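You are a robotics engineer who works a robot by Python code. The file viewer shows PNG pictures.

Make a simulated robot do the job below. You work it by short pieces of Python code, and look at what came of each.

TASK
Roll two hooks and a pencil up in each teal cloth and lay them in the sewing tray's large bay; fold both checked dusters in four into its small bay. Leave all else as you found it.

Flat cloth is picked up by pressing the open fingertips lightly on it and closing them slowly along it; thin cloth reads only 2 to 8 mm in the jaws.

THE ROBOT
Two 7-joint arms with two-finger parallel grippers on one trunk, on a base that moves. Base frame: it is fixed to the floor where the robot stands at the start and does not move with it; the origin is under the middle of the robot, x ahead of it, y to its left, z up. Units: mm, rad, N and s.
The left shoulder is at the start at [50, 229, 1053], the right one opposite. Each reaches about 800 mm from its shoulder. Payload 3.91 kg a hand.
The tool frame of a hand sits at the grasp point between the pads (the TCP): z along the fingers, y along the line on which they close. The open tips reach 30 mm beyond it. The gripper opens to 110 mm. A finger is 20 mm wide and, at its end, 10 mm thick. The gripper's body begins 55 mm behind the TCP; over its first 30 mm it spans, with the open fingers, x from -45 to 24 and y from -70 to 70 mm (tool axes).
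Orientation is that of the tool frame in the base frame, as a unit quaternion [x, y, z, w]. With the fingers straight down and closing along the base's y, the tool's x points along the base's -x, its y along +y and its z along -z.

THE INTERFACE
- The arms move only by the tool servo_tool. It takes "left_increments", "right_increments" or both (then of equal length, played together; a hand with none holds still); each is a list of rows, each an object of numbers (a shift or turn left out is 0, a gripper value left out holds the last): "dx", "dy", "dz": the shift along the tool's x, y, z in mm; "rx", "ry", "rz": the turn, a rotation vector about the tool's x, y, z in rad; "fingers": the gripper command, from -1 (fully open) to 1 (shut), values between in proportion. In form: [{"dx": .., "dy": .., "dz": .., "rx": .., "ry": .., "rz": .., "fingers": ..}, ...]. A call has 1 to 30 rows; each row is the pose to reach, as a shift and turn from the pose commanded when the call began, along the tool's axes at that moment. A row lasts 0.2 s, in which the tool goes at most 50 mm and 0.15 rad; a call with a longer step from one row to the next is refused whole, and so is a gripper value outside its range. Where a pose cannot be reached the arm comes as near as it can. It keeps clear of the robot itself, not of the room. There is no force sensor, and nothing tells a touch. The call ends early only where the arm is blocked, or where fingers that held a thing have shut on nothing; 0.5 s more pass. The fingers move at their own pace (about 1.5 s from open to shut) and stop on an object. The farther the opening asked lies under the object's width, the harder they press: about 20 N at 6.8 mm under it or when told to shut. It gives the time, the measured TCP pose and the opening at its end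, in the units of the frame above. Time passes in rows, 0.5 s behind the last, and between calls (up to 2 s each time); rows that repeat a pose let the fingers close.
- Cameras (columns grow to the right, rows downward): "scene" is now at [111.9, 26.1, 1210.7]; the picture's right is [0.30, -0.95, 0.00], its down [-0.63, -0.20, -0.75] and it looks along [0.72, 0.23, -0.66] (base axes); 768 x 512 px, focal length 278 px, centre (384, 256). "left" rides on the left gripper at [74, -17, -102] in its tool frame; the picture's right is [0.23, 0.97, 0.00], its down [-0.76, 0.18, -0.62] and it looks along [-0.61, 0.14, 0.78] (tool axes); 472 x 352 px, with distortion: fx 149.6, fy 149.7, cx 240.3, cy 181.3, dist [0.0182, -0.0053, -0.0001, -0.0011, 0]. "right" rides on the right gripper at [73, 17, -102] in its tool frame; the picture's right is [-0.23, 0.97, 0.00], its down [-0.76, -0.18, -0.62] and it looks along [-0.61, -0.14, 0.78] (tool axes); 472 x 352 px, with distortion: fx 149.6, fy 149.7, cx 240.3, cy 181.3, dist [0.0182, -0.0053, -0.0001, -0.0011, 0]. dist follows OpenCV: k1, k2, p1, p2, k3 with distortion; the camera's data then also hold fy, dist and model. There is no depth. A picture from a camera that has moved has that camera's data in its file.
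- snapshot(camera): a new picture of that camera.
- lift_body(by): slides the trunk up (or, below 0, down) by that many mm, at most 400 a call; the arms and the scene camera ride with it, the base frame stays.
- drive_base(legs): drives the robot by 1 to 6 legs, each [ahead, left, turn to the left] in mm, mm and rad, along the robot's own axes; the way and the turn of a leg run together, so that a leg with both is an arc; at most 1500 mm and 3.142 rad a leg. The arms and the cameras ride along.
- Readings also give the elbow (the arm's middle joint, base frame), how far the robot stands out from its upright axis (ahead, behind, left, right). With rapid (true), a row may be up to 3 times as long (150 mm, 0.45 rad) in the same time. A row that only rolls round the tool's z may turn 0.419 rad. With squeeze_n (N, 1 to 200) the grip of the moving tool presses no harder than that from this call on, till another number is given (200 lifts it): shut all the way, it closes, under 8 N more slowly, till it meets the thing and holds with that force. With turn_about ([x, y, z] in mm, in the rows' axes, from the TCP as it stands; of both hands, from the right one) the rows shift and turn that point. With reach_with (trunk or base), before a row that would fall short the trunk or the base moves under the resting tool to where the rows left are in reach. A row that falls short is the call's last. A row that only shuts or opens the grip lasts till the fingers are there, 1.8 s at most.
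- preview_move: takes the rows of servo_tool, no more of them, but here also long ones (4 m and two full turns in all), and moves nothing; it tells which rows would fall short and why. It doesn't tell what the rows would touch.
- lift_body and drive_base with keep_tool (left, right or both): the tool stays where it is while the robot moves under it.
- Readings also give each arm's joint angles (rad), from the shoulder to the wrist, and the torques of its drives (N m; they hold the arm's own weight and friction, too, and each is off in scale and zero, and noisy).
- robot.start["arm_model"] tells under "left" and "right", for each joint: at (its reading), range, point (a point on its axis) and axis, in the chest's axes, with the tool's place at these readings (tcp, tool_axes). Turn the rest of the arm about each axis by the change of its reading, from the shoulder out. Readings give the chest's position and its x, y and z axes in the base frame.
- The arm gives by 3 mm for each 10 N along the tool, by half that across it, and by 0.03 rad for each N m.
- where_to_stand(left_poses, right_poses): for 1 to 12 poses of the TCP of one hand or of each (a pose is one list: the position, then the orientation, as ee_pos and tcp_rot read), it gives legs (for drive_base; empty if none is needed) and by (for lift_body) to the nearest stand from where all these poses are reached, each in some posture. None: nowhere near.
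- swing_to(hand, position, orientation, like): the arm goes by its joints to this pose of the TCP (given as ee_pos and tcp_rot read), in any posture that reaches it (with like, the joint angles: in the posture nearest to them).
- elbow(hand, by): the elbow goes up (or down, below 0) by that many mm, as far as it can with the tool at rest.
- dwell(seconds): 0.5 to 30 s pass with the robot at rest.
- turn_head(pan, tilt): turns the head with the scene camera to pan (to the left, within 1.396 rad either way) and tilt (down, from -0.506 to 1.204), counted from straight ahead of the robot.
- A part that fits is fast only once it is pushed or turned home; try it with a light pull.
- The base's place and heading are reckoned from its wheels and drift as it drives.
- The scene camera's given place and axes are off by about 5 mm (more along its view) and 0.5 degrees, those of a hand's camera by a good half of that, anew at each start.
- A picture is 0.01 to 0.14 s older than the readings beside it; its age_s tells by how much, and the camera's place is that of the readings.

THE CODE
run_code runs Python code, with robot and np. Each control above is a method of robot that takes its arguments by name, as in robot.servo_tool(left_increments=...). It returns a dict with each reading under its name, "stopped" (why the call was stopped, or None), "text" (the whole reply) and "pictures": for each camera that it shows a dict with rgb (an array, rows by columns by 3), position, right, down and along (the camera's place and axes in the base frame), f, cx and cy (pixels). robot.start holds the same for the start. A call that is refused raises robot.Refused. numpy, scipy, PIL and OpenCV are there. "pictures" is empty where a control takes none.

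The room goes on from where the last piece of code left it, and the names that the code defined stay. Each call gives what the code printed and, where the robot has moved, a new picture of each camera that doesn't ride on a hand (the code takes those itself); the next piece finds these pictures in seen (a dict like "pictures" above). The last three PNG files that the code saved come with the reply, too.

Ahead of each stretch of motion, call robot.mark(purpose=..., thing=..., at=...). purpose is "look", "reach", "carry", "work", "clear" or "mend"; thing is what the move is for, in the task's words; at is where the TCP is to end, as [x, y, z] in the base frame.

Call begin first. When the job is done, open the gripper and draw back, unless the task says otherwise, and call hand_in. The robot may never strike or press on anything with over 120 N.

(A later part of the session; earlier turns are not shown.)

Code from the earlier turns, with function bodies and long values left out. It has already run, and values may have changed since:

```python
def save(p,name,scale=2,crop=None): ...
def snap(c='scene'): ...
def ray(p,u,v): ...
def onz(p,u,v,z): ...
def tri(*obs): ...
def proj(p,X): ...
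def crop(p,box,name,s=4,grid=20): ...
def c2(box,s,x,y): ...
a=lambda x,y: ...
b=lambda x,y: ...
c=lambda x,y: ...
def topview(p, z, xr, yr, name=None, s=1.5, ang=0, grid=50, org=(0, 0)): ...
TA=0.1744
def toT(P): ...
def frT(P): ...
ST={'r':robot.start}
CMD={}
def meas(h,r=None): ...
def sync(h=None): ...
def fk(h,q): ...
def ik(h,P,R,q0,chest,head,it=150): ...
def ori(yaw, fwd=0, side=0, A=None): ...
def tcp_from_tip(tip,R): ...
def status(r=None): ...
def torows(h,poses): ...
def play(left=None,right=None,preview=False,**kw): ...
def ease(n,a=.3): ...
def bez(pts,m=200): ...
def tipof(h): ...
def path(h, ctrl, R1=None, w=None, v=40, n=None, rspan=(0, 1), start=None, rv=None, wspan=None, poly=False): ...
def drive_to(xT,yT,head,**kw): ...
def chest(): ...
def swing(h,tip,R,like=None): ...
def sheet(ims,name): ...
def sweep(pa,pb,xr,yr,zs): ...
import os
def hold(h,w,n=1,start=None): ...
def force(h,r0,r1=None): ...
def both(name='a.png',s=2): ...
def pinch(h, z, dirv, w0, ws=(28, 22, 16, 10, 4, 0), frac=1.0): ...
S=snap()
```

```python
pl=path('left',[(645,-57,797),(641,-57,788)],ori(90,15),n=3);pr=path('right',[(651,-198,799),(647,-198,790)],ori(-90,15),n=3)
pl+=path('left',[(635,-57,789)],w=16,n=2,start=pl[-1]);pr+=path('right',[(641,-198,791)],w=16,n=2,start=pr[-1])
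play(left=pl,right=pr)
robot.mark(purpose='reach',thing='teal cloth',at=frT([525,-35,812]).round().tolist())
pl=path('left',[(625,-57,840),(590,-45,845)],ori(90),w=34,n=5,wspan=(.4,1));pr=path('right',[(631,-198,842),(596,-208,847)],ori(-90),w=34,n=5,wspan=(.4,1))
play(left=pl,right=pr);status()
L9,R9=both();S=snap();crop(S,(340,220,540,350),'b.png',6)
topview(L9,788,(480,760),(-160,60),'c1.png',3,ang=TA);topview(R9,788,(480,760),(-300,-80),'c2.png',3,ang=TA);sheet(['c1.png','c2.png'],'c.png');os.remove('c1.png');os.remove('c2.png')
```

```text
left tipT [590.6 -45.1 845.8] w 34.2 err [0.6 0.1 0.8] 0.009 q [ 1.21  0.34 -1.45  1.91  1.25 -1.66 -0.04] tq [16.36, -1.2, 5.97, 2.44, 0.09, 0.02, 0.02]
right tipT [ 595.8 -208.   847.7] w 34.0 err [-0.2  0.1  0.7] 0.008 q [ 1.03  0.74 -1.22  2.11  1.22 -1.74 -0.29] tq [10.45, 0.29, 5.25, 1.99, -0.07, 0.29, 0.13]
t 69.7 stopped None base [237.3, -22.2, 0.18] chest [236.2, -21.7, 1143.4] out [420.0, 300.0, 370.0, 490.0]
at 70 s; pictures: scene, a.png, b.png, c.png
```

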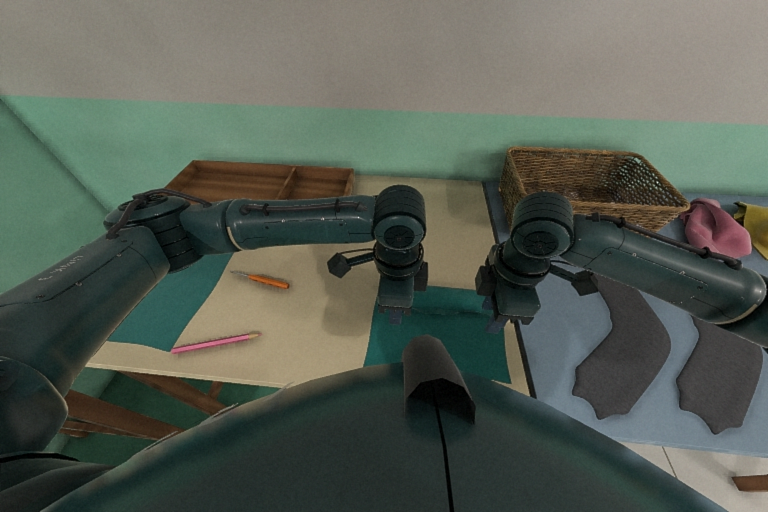

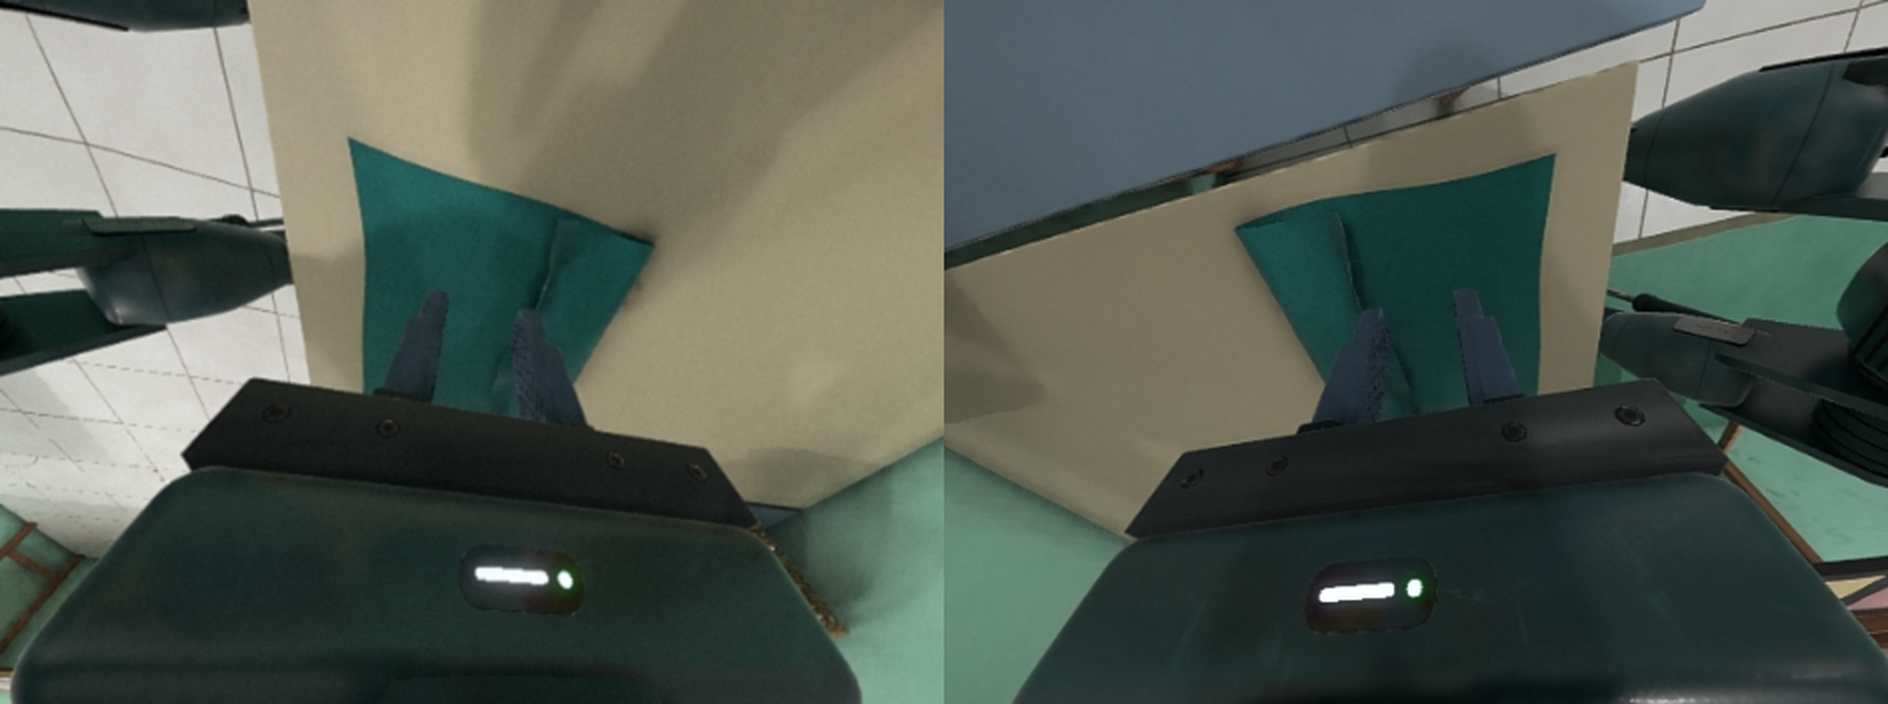

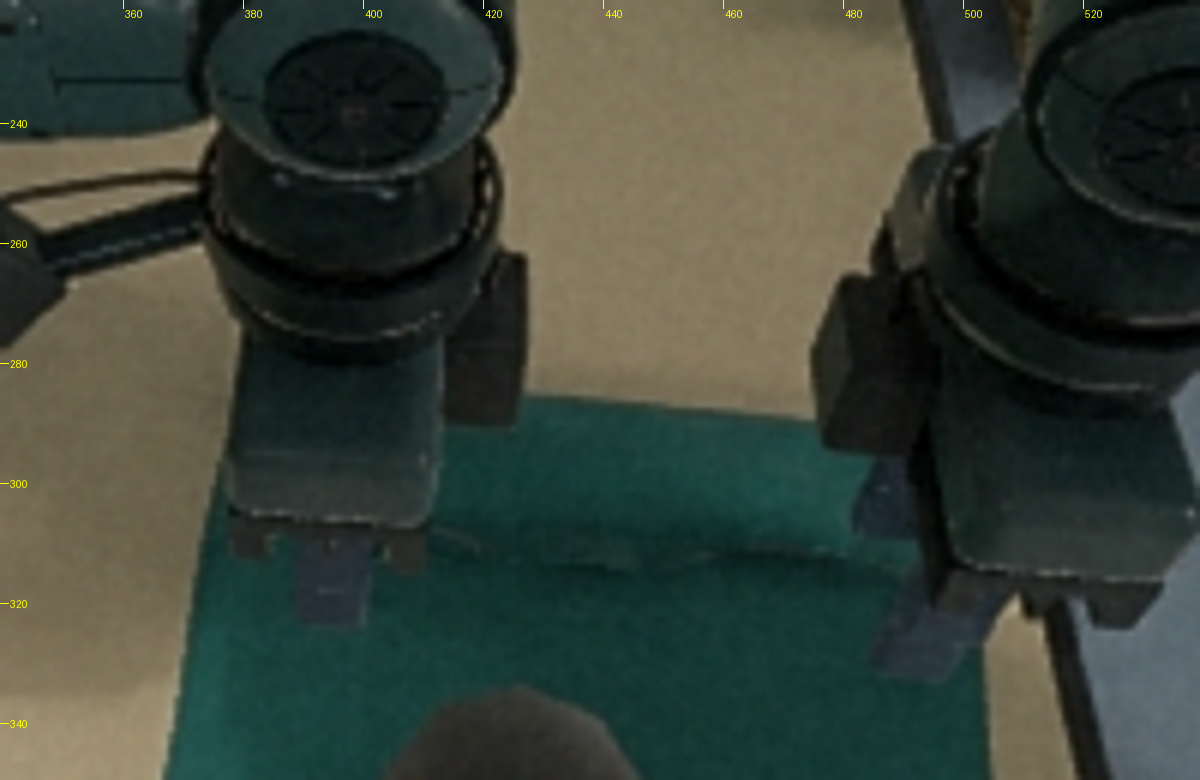

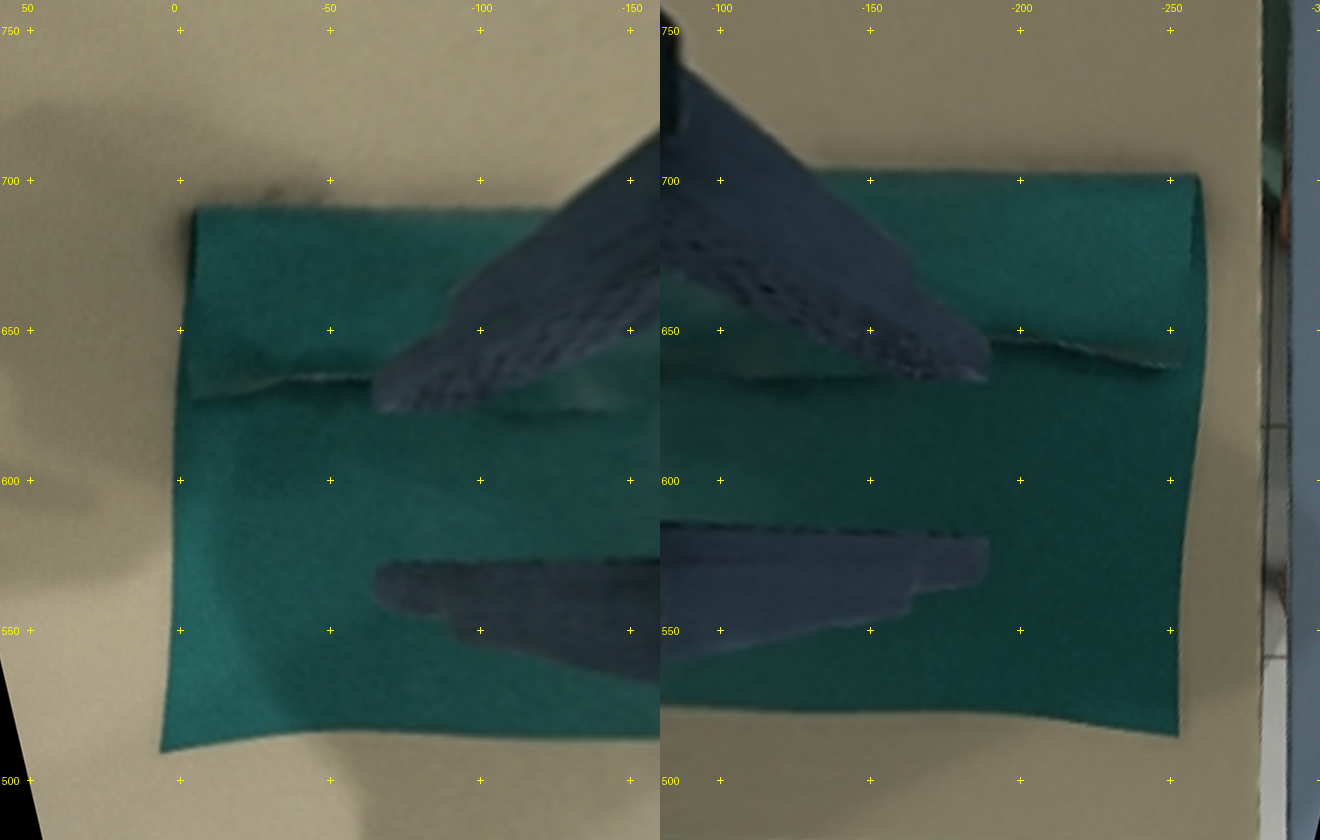

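```python
def touch(T,zmin_extra=5,step=2.):
    # T: {hand:(x,y,z)}; go down, then deeper where no touch shows
    r0=ST['r'];play(**{h:path(h,[t],n=3) for h,t in T.items()})
    for k in range(int(zmin_extra/step)+1):
        todo={}
        for h in T:
            p,R=meas(h);e=(p-CMD[h][0])[2];F=force(h,r0);print(h,'z',round(p[2]-30,1),'e',round(e,1),'F',F)
            if not (e>1.6 or (F[2]<-3 and e>1.0)): t=tipof(h);t[2]-=step;todo[h]=path(h,[t],n=1)
        if not todo or k==int(zmin_extra/step): break
        play(**todo)
pl=path('left',[(521,-50,835),(521,-50,797)],n=4);pr=path('right',[(527,-205,837),(527,-205,799)],n=4);play(left=pl,right=pr);status()
L10,R10=both()
topview(L10,782,(460,640),(-160,60),'c1.png',3,ang=TA);topview(R10,784,(460,640),(-300,-80),'c2.png',3,ang=TA);sheet(['c1.png','c2.png'],'c.png');os.remove('c1.png');os.remove('c2.png')
```

```text
left tipT [521.1 -51.3 798. ] w 34.2 err [ 0.  -1.1  1. ] 0.009 q [ 1.09  0.33 -1.57  2.06  1.1  -1.63  0.14] tq [13.7, -1.39, 5.1, 3.68, 0.04, 0.12, 0.03]
right tipT [ 526.6 -204.2  799.5] w 34.0 err [-0.4  0.8  0.5] 0.008 q [ 0.9   0.79 -1.35  2.29  1.04 -1.66 -0.14] tq [8.27, 0.73, 4.28, 2.49, -0.1, 0.35, 0.01]
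t 70.9 stopped None base [237.3, -22.2, 0.18] chest [236.4, -21.8, 1143.3] out [380.0, 300.0, 360.0, 500.0]
at 71 s; pictures: scene, a.png, c.png
```

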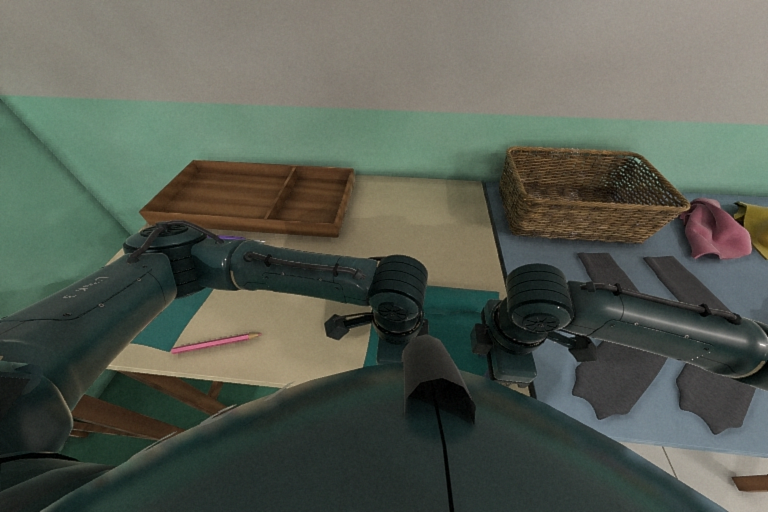

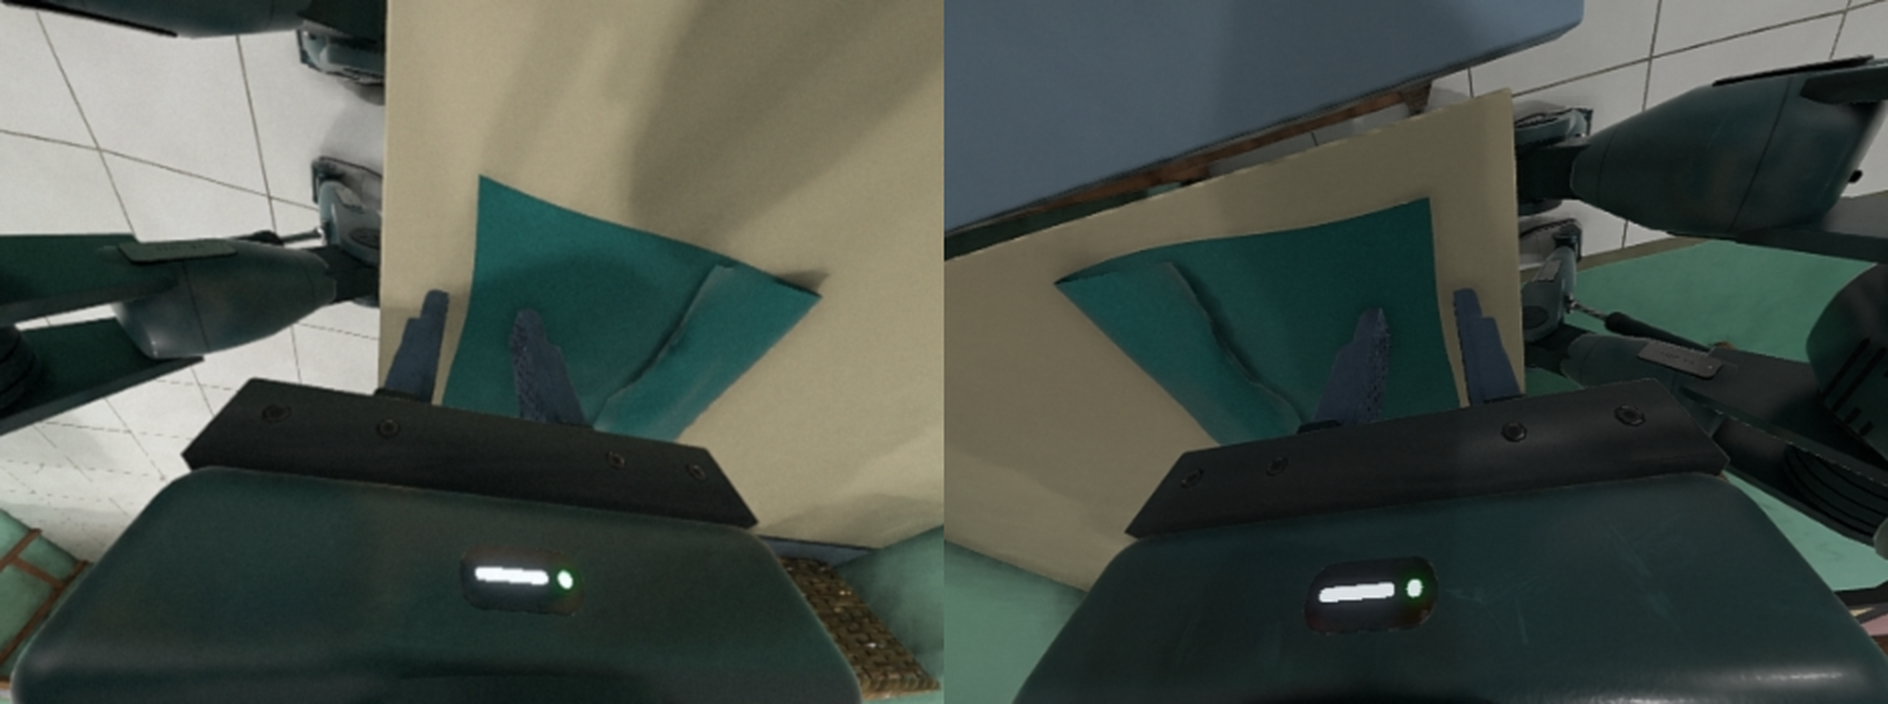

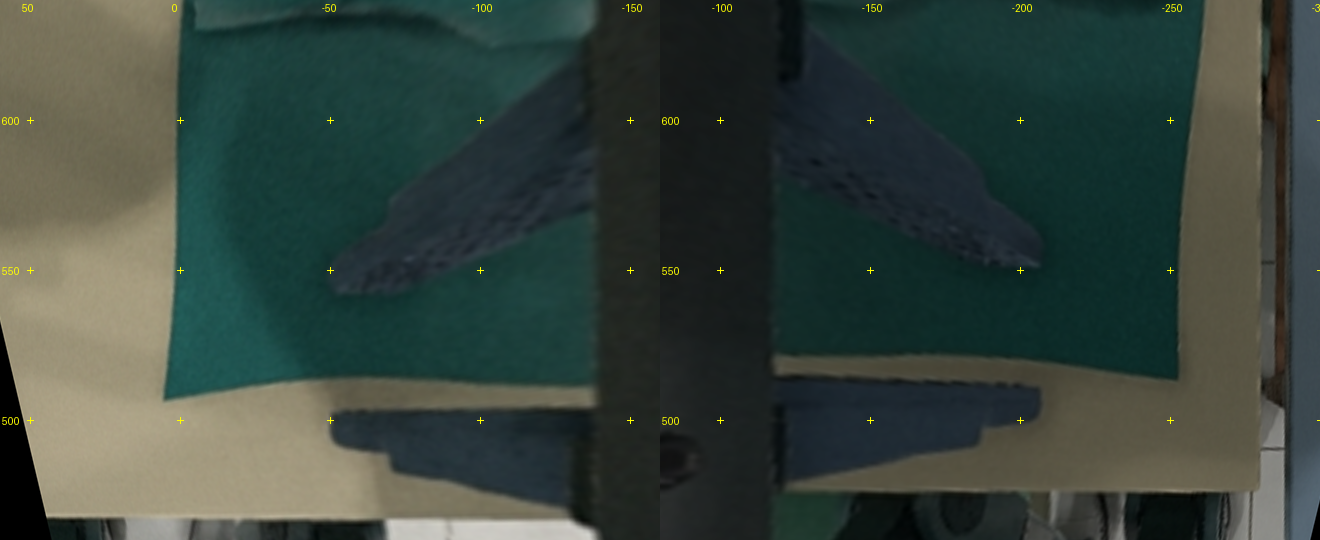

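```python
touch({'left':(521,-50,778),'right':(526,-205,780)})
robot.mark(purpose='work',thing='teal cloth',at=frT([738,-50,816]).round().tolist())
play(left=pinch('left',tipof('left')[2],(1,0,0),34),right=pinch('right',tipof('right')[2],(1,0,0),34));status()
L8,R8=both()
```

```text
left z 780.1 e 2.1 F [ 0.4 -0.  -3.8]
right z 782.1 e 2.1 F [ 0.1  0.1 -2.5]
left tipT [536.6 -52.  780.4] w 2.0 err [-0.  -1.8  2.4] 0.01 q [ 1.08  0.33 -1.59  1.98  1.07 -1.59  0.07] tq [12.99, -1.27, 4.23, 1.97, -0.11, 0.07, 0.01]
right tipT [ 541.  -203.9  782. ] w 2.0 err [-0.6  1.   2. ] 0.004 q [ 0.88  0.78 -1.36  2.21  1.01 -1.62 -0.2 ] tq [8.55, 2.06, 4.31, 2.47, -0.15, 0.19, 0.05]
t 73.7 stopped None base [237.3, -22.2, 0.18] chest [235.8, -21.7, 1143.3] out [380.0, 300.0, 360.0, 500.0]
at 74 s; pictures: scene, a.png
```

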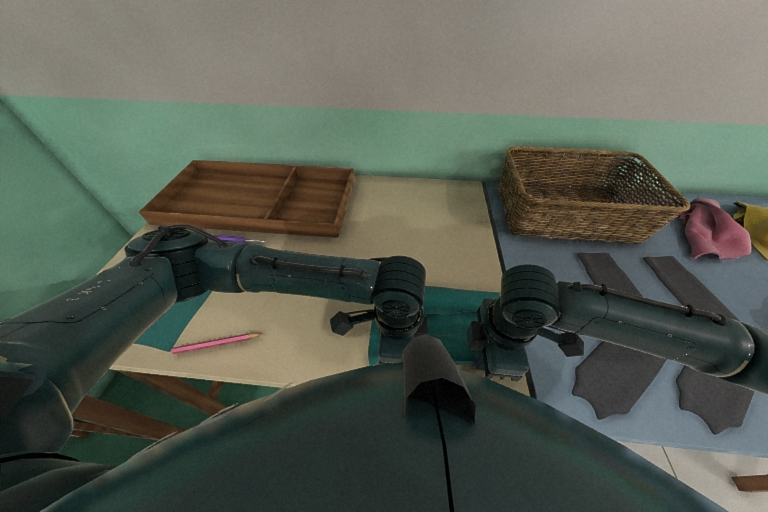

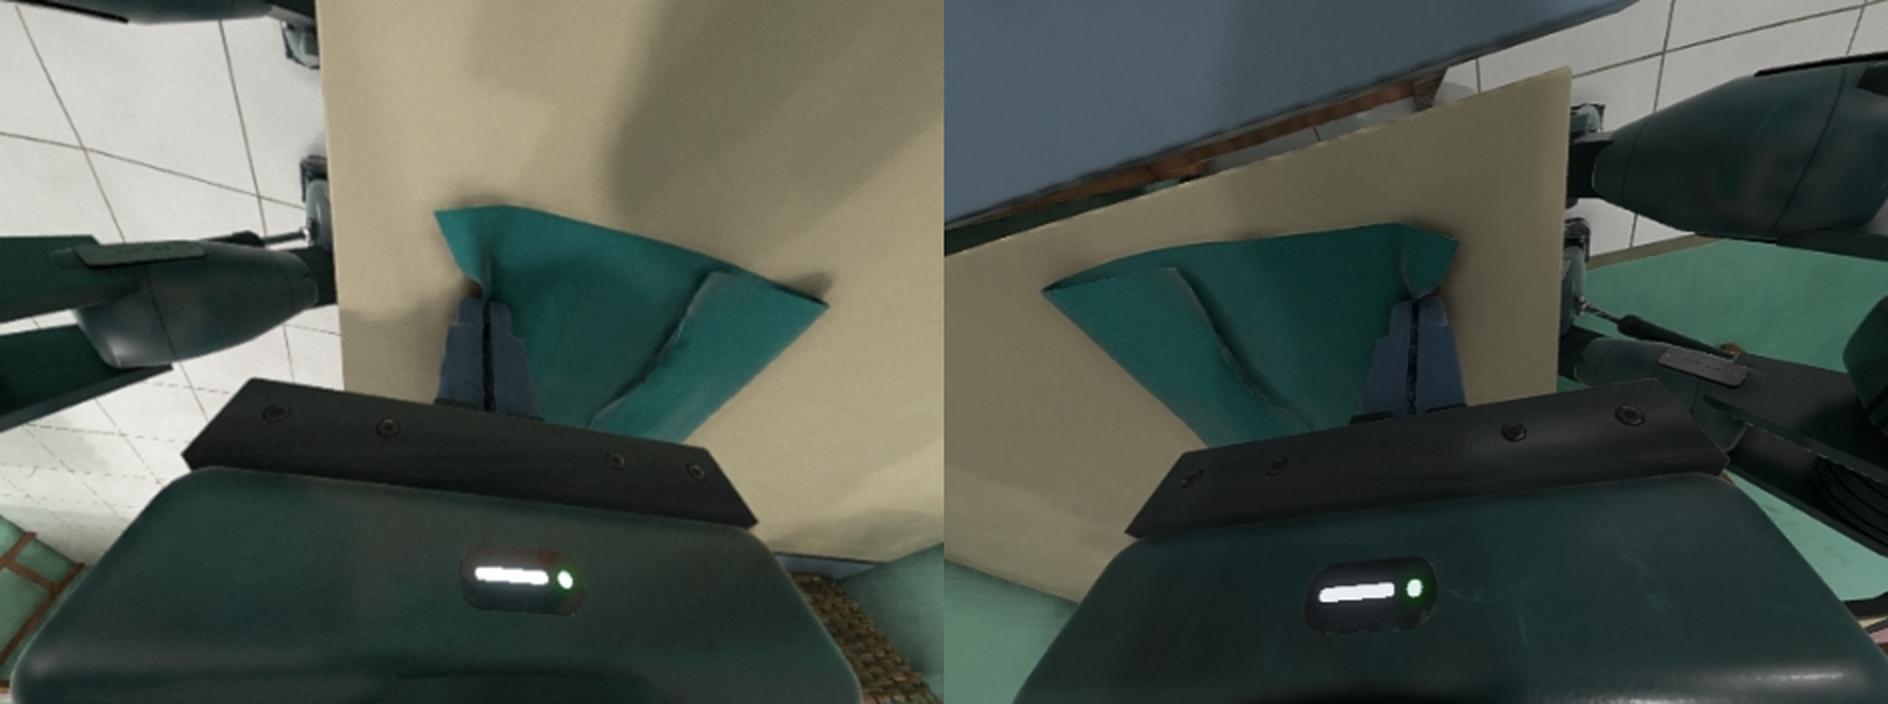

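```python
def off(c,d): return [tuple(np.array(a,float)+d) for a in c]
dR=np.array([6,-155,2.])
c=[(548,-50,850),(620,-50,905),(705,-50,862)]
pl=path('left',c,ori(90,-5),v=30);pr=path('right',off(c,dR),ori(-90,-5),n=len(pl));play(left=pl,right=pr);status()
L8,R8=both();S=snap();crop(S,(340,220,540,350),'b.png',6)
```

```text
left tipT [704.8 -50.9 863. ] w 2.0 err [-0.3 -0.7  1. ] 0.008 q [ 1.31  0.2  -1.39  1.36  1.37 -1.67 -0.44] tq [19.93, -0.2, 5.18, 2.42, -0.1, -0.32, 0.11]
right tipT [ 711.  -205.1  864.6] w 2.0 err [-0.1 -0.1  0.6] 0.005 q [ 1.18  0.54 -1.2   1.56  1.31 -1.77 -0.62] tq [13.78, 1.33, 5.63, 1.73, -0.22, 0.08, 0.12]
t 76.6 stopped None base [237.3, -22.2, 0.18] chest [236.0, -21.7, 1142.7] out [550.0, 300.0, 340.0, 450.0]
at 77 s; pictures: scene, a.png, b.png
```

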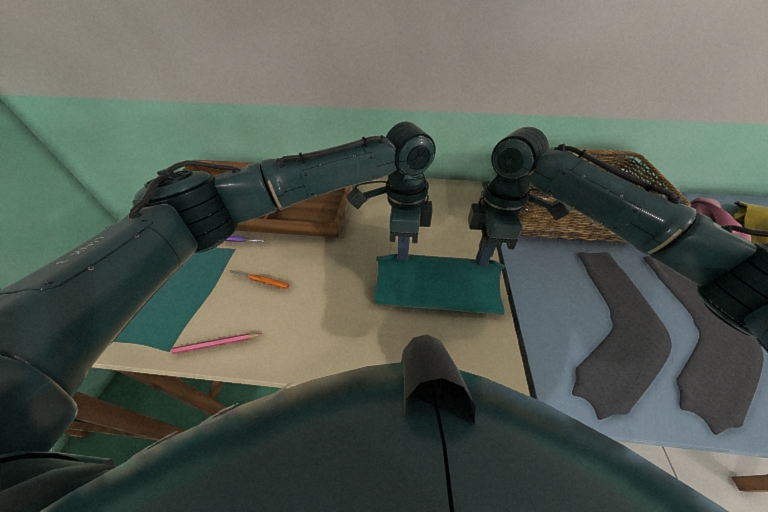

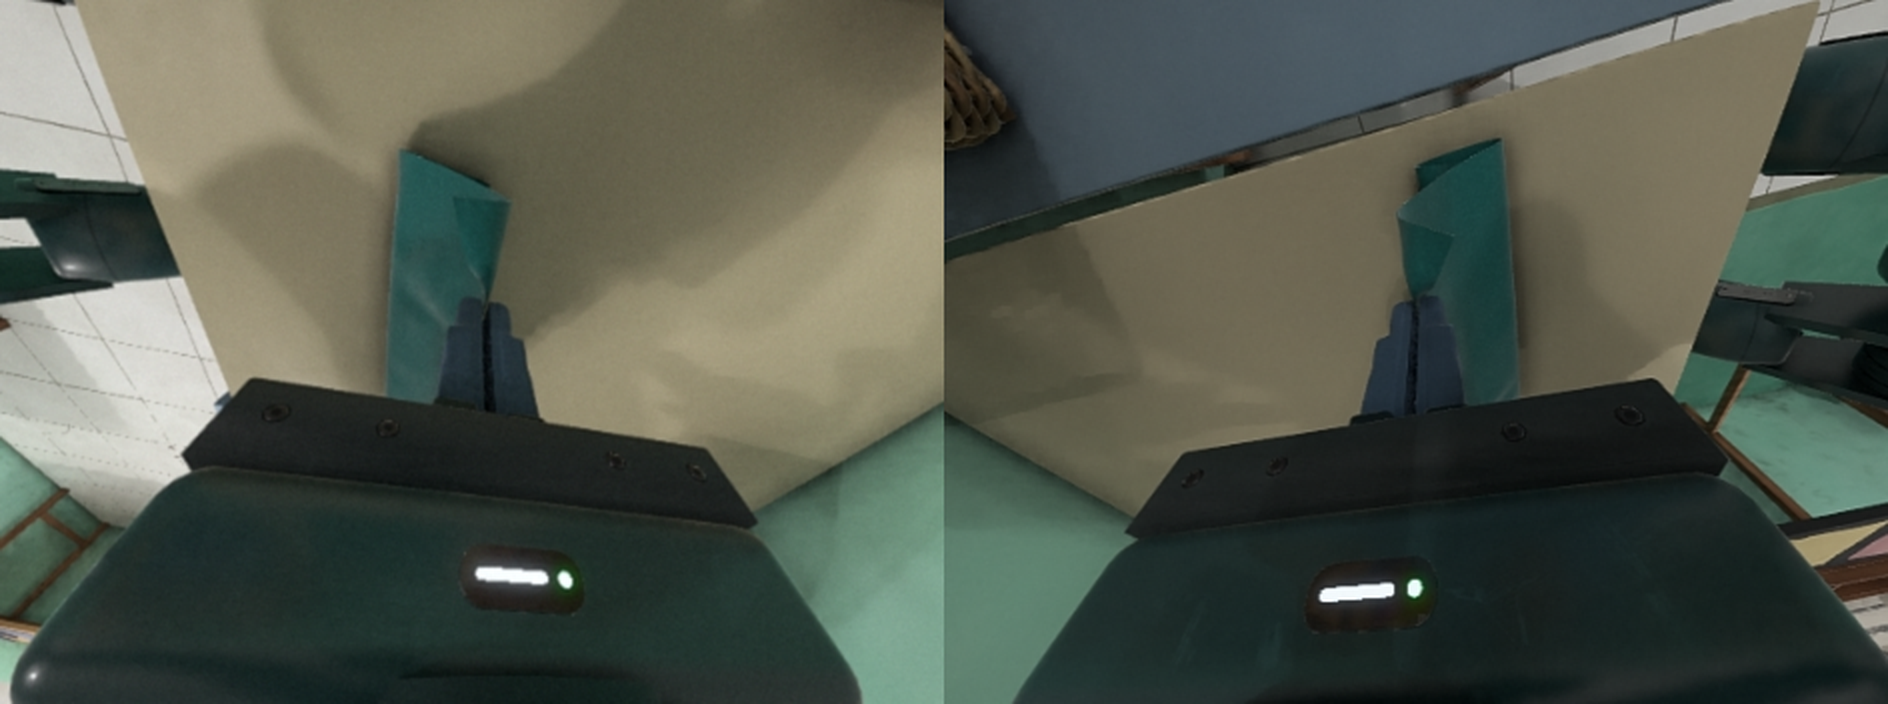

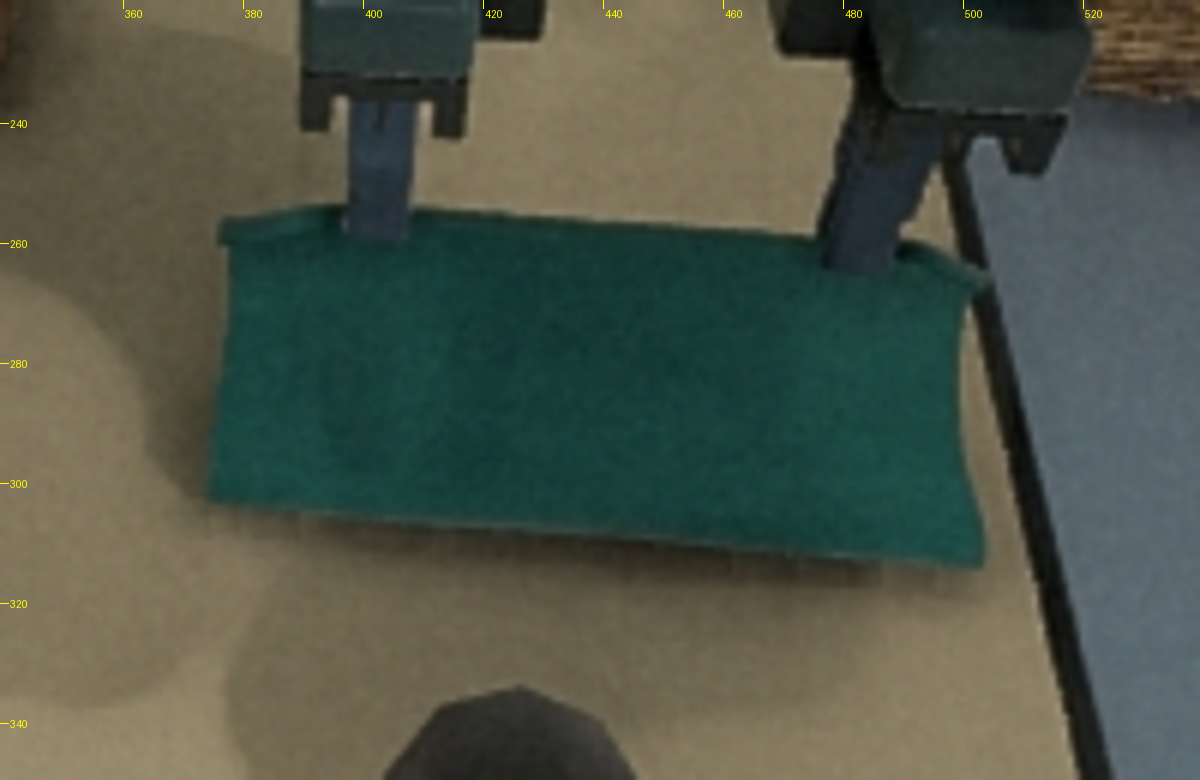

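```python
print(toT(onz(L8,200,80,792)),toT(onz(L8,193,190,792)),toT(onz(R8,(1504-944)/2,75,794)),toT(onz(R8,(1519-944)/2,190,794)))
c=[(735,-50,835),(741,-50,790)]
pl=path('left',c,ori(90,-12),v=25);pr=path('right',off(c,dR),ori(-90,-12),n=len(pl));play(left=pl,right=pr);status()
L8,R8=both();S=snap();crop(S,(340,220,540,350),'b.png',6)
topview(L8,792,(600,800),(-160,60),'c1.png',3,ang=TA);topview(R8,794,(600,800),(-300,-80),'c2.png',3,ang=TA);sheet(['c1.png','c2.png'],'c.png');os.remove('c1.png');os.remove('c2.png')
```

```text
[640.04100776  -4.87902238 792.        ] [ 637.19064114 -181.35071301  792.        ] [ 646.03069789 -255.77991536  794.        ] [644.3404557  -75.97308874 794.        ]
left tipT [740.7 -51.6 790. ] w 2.0 err [-0.4 -1.4  0.1] 0.008 q [ 1.23  0.03 -1.41  0.88  1.37 -1.6  -0.74] tq [21.82, -0.7, 4.79, 1.79, -0.05, -0.63, 0.07]
right tipT [ 746.5 -205.5  792.1] w 2.0 err [-0.5 -0.4  0.1] 0.005 q [ 1.16  0.38 -1.27  1.13  1.3  -1.68 -0.85] tq [15.83, 0.88, 5.41, 1.16, -0.22, -0.04, -0.02]
t 78.0 stopped None base [237.3, -22.2, 0.18] chest [236.1, -21.7, 1142.9] out [620.0, 300.0, 300.0, 400.0]
at 78 s; pictures: scene, a.png, b.png, c.png
```

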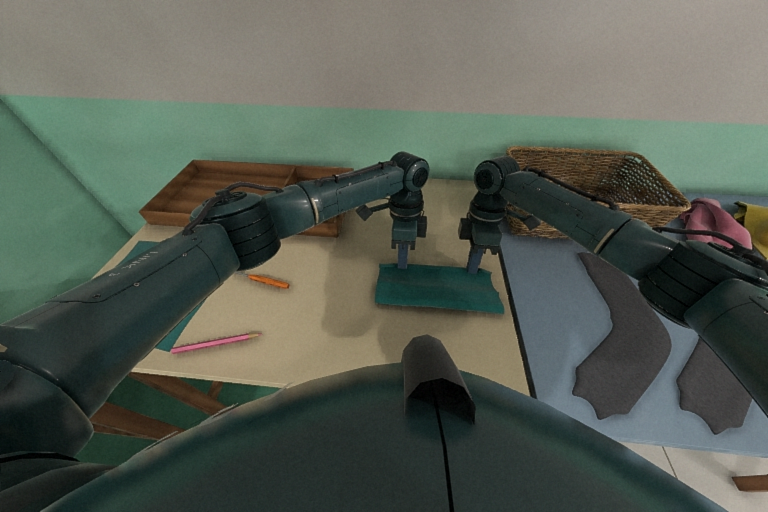

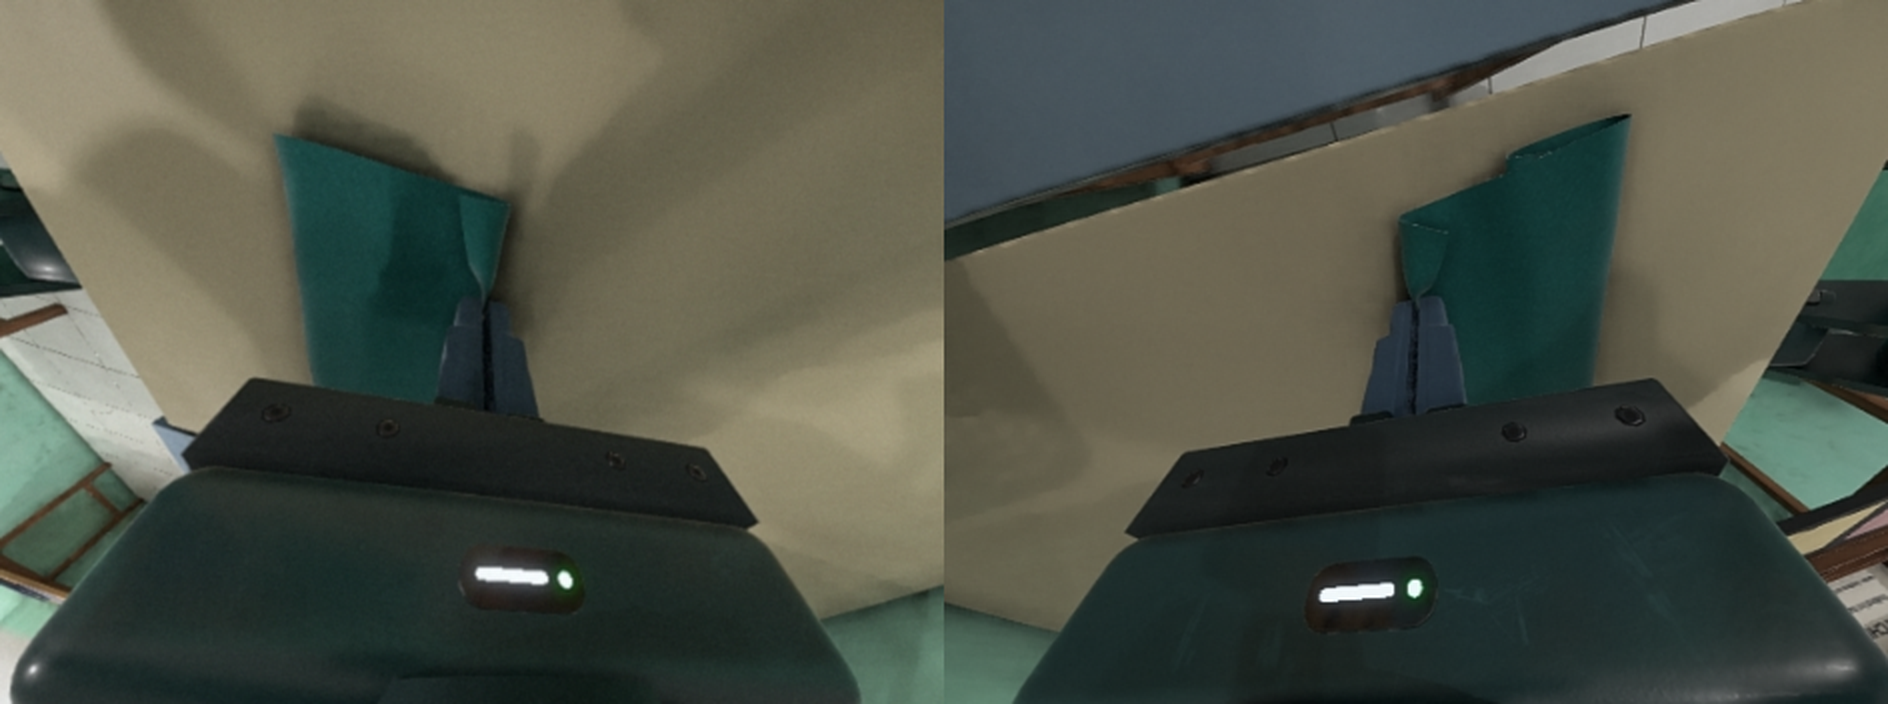

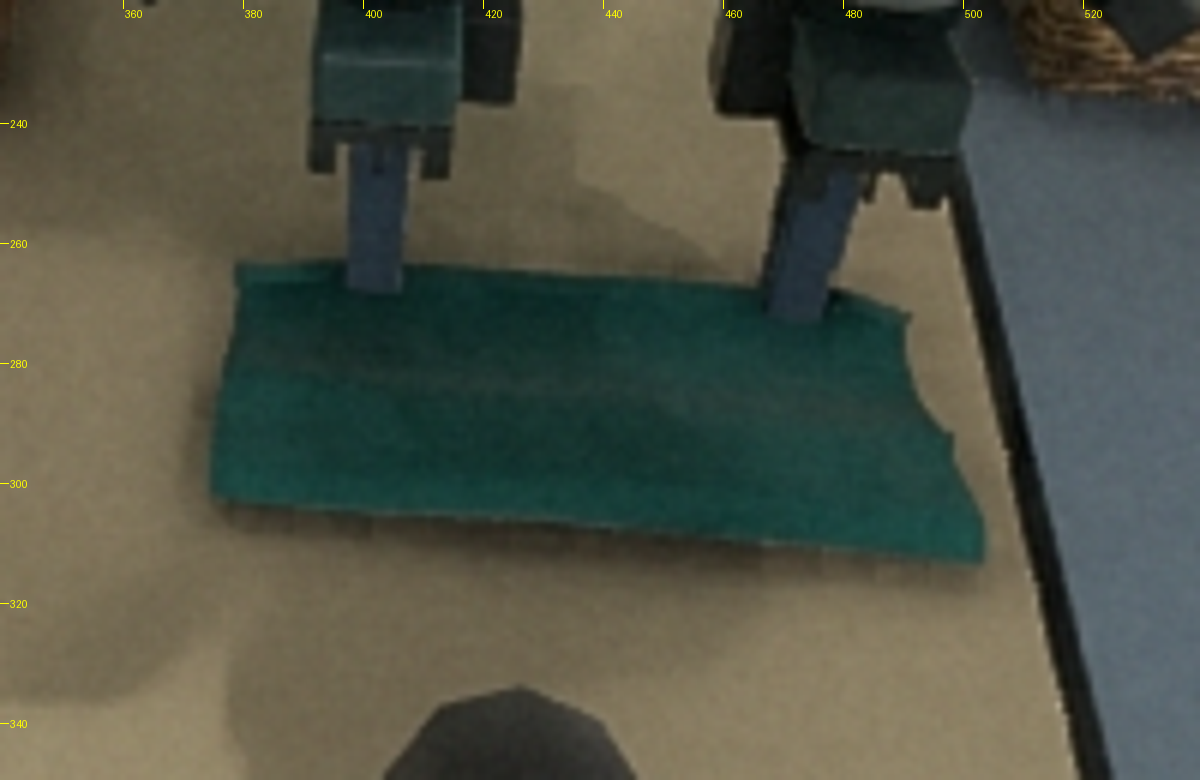

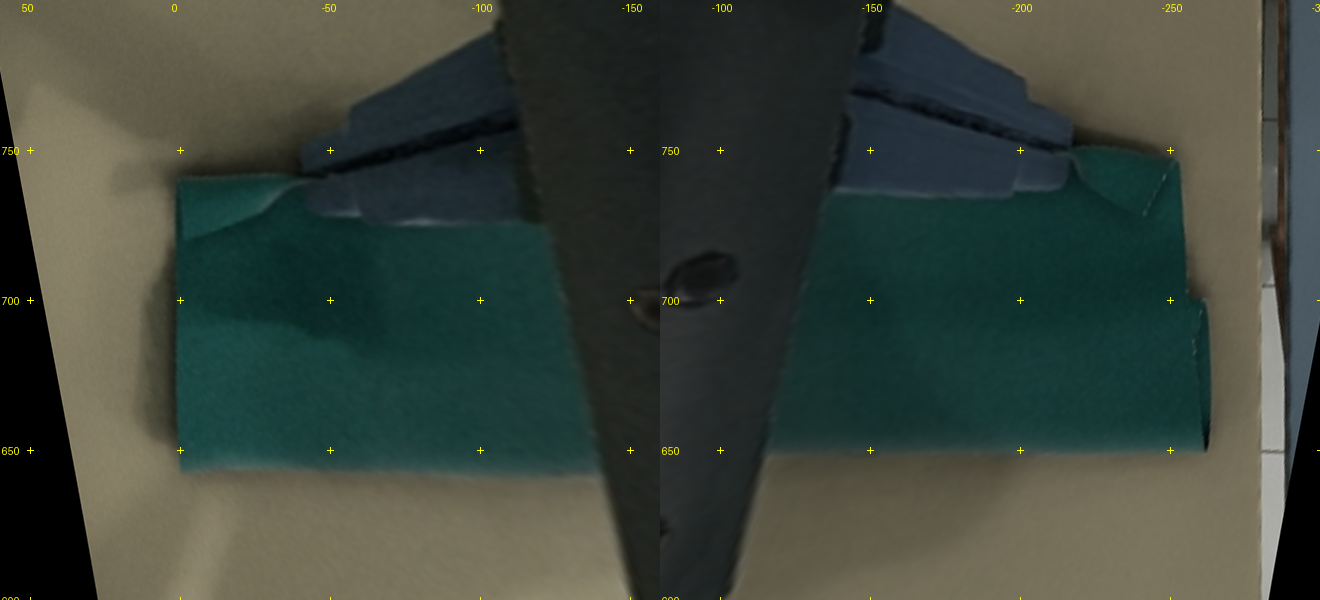

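```python
pl=path('left',[(745,-50,786),(751,-50,787)],w=18,n=3);pr=path('right',off([(745,-50,786),(751,-50,787)],dR),w=18,n=3);play(left=pl,right=pr)
robot.mark(purpose='reach',thing='teal cloth roll',at=frT([667,-128,814]).round().tolist())
pl=path('left',[(757,-50,850),(667,-120,880),(667,-128,835)],ori(90),w=66,n=10,wspan=(.25,.7))
pr=path('right',[(763,-205,860),(700,-290,900),(640,-330,900)],ori(-90),w=34,n=10,wspan=(.25,.7))
play(left=pl,right=pr);status()
L8,R8=both();S=snap();crop(S,(340,220,540,350),'b.png',6)
topview(L8,792,(600,800),(-220,20),'c1.png',3,ang=TA);topview(R8,794,(600,800),(-300,-80),'c2.png',3,ang=TA);sheet(['c1.png','c2.png'],'c.png');os.remove('c1.png');os.remove('c2.png')
```

```text
left tipT [ 667.4 -128.9  835.8] w 65.5 err [ 0.4 -0.9  0.8] 0.004 q [ 1.26  0.03 -1.46  1.38  1.25 -1.6  -0.25] tq [18.56, -1.79, 5.24, 3.25, -0.07, 0.05, 0.11]
right tipT [ 639.3 -330.   900.4] w 34.0 err [-0.7  0.1  0.4] 0.006 q [ 1.1   1.04 -1.08  2.    1.4  -1.74 -0.67] tq [10.02, 1.99, 6.07, 1.1, 0.03, 0.44, -0.02]
t 81.4 stopped None base [237.3, -22.2, 0.18] chest [236.2, -21.7, 1142.7] out [500.0, 300.0, 300.0, 560.0]
at 81 s; pictures: scene, a.png, b.png, c.png
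```

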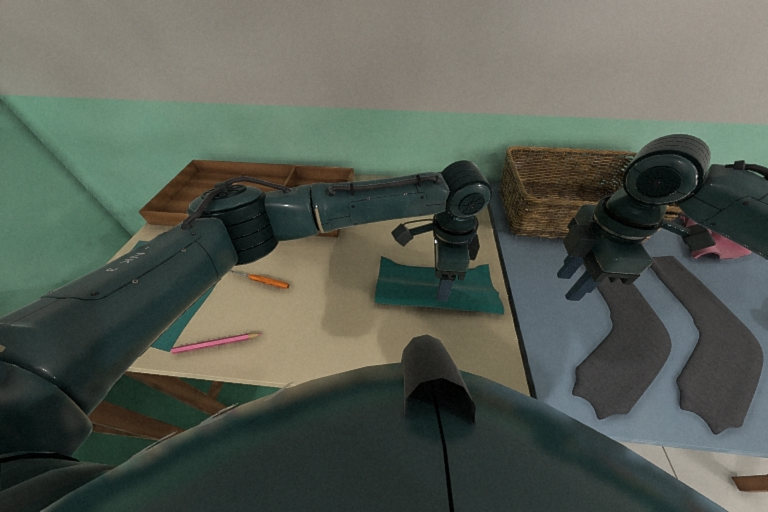

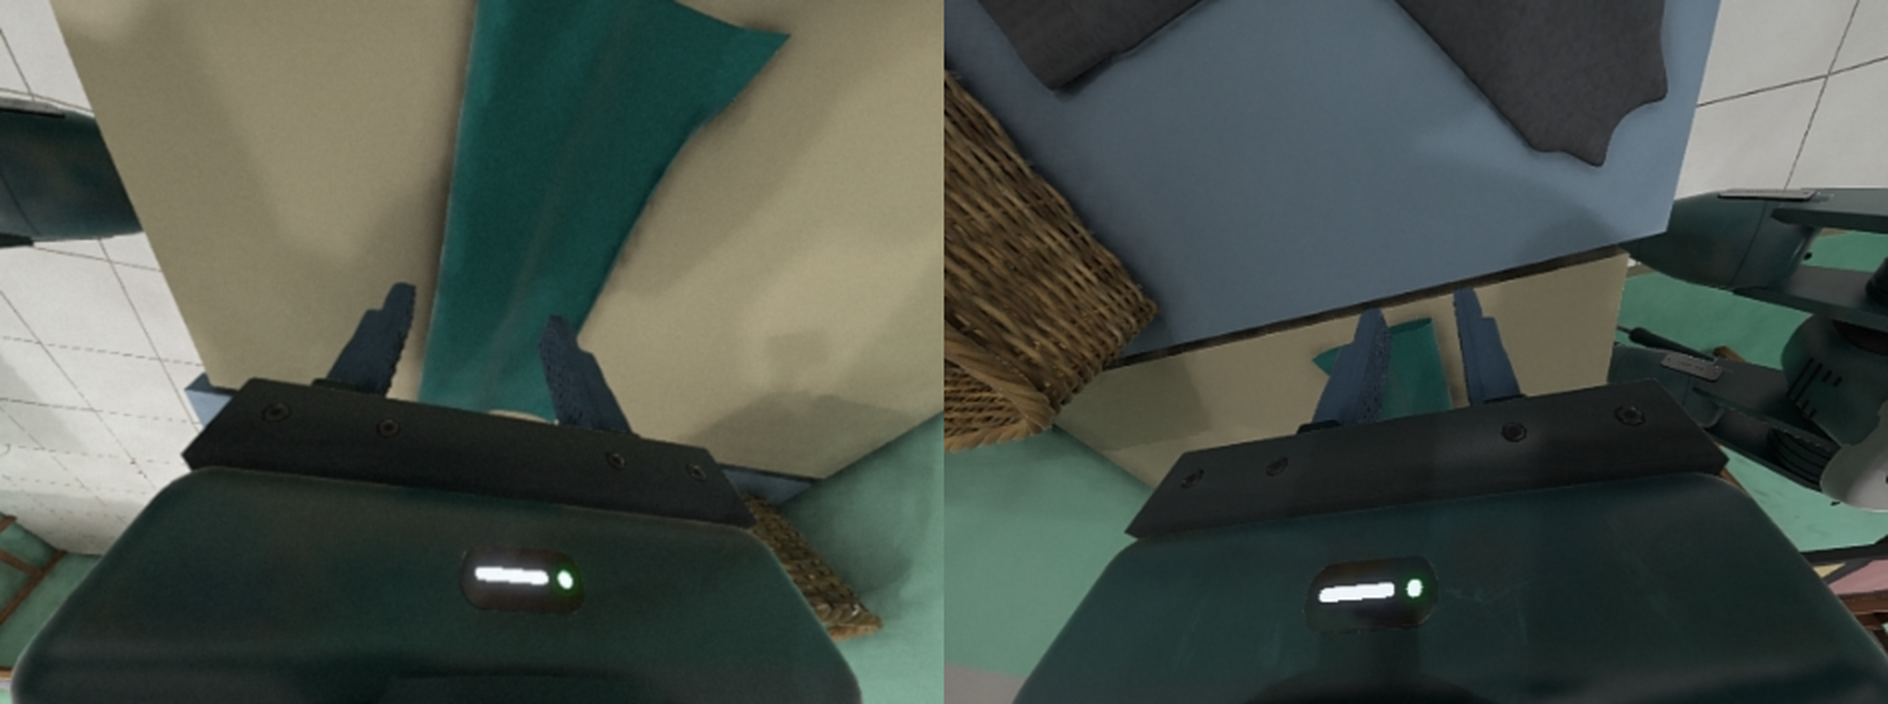

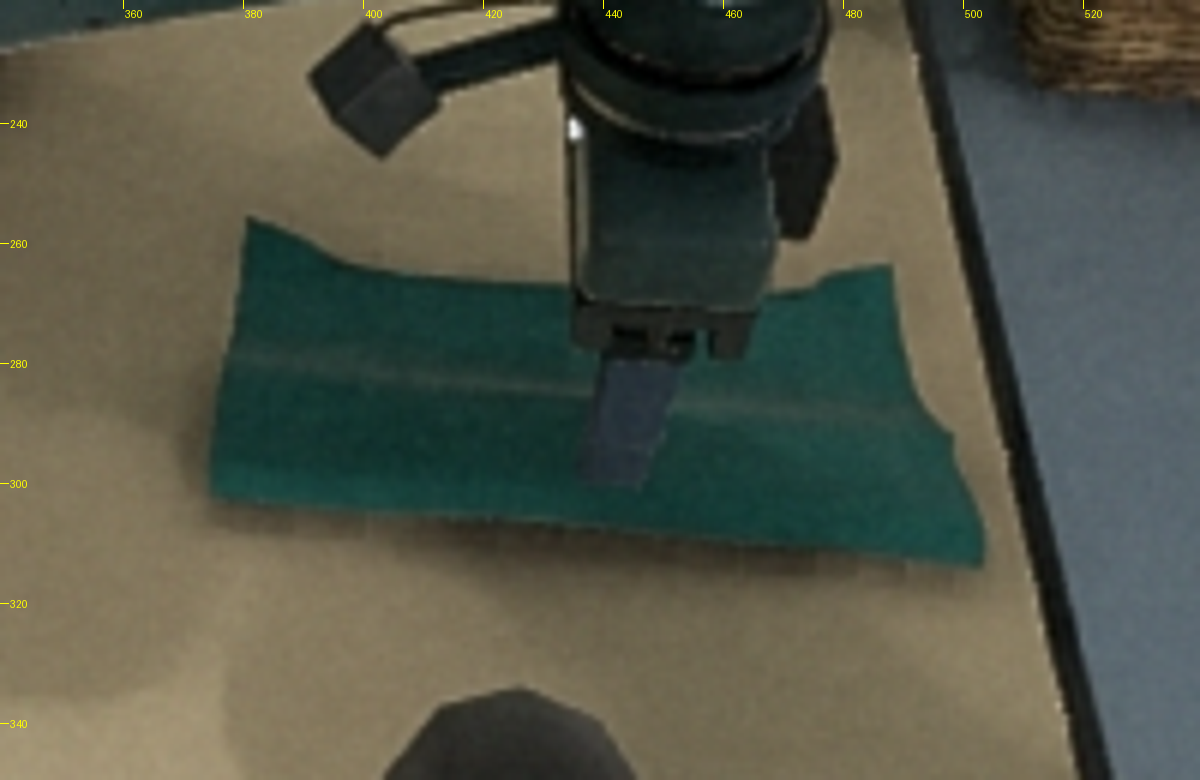

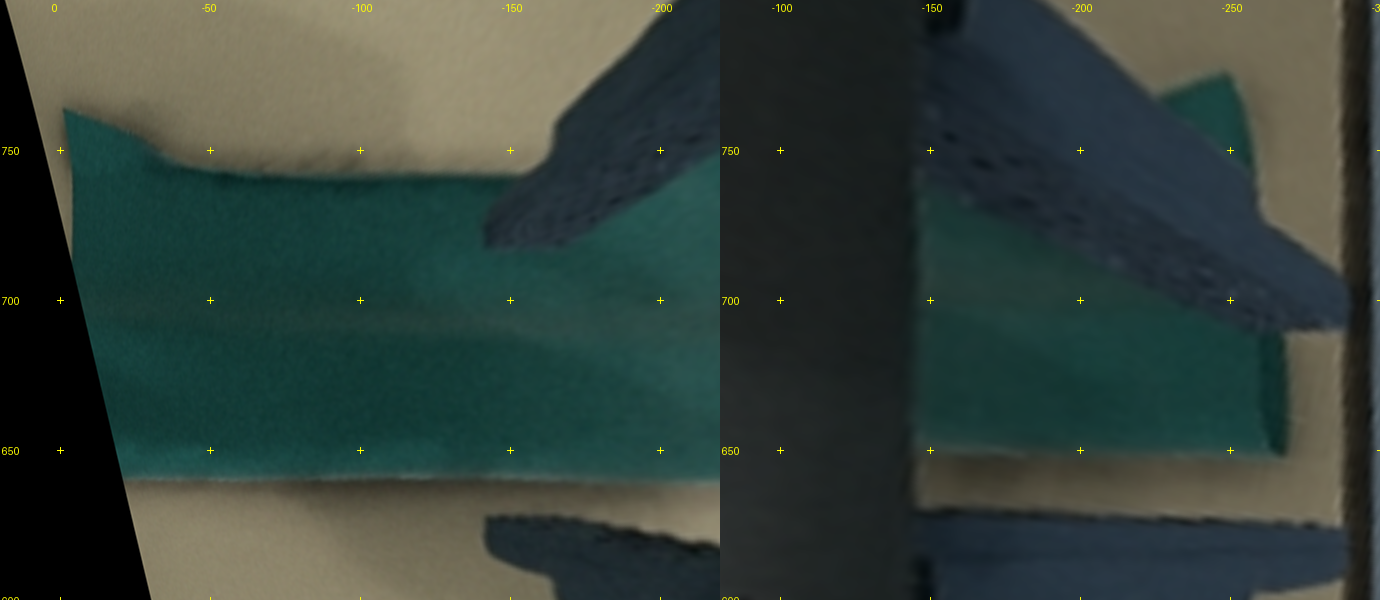

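```python
r0=ST['r'];play(left=path('left',[(666,-128,783)],n=5));status();print(force('left',r0))
play(left=hold('left',55)+hold('left',48)+hold('left',0),squeeze_n=10);status()
L8,R8=both();S=snap();crop(S,(340,220,540,350),'b.png',6)
```

```text
left tipT [ 666.4 -129.1  784.2] w 65.5 err [ 0.4 -0.9  1.2] 0.006 q [ 1.2   0.02 -1.53  1.31  1.21 -1.5  -0.27] tq [18.02, -2.57, 5.38, 2.62, -0.08, 0.14, 0.0]
right tipT [ 639.6 -329.7  900.2] w 34.0 err [-0.3  0.4  0.2] 0.007 q [ 1.13  1.05 -1.11  2.    1.4  -1.73 -0.66] tq [10.09, 2.8, 5.9, 0.72, -0.03, 0.33, 0.04]
t 82.8 stopped None base [237.3, -22.2, 0.18] chest [236.1, -21.6, 1142.9] out [500.0, 300.0, 300.0, 560.0]
[ 0.2 -0.6 -0.6]
left tipT [ 666.4 -129.4  785.5] w 42.0 err [ 0.4 -1.2  2.5] 0.006 q [ 1.2   0.02 -1.53  1.32  1.21 -1.5  -0.27] tq [17.79, -2.0, 5.17, 2.62, -0.01, 0.04, 0.15]
right tipT [ 639.4 -329.7  900.3] w 34.0 err [-0.5  0.3  0.3] 0.007 q [ 1.13  1.05 -1.11  2.    1.4  -1.73 -0.66] tq [10.18, 1.76, 5.82, 1.15, -0.07, 0.32, 0.06]
t 84.3 stopped None base [237.3, -22.2, 0.18] chest [235.9, -21.6, 1142.9] out [500.0, 300.0, 300.0, 560.0]
at 84 s; pictures: scene, a.png, b.png
```

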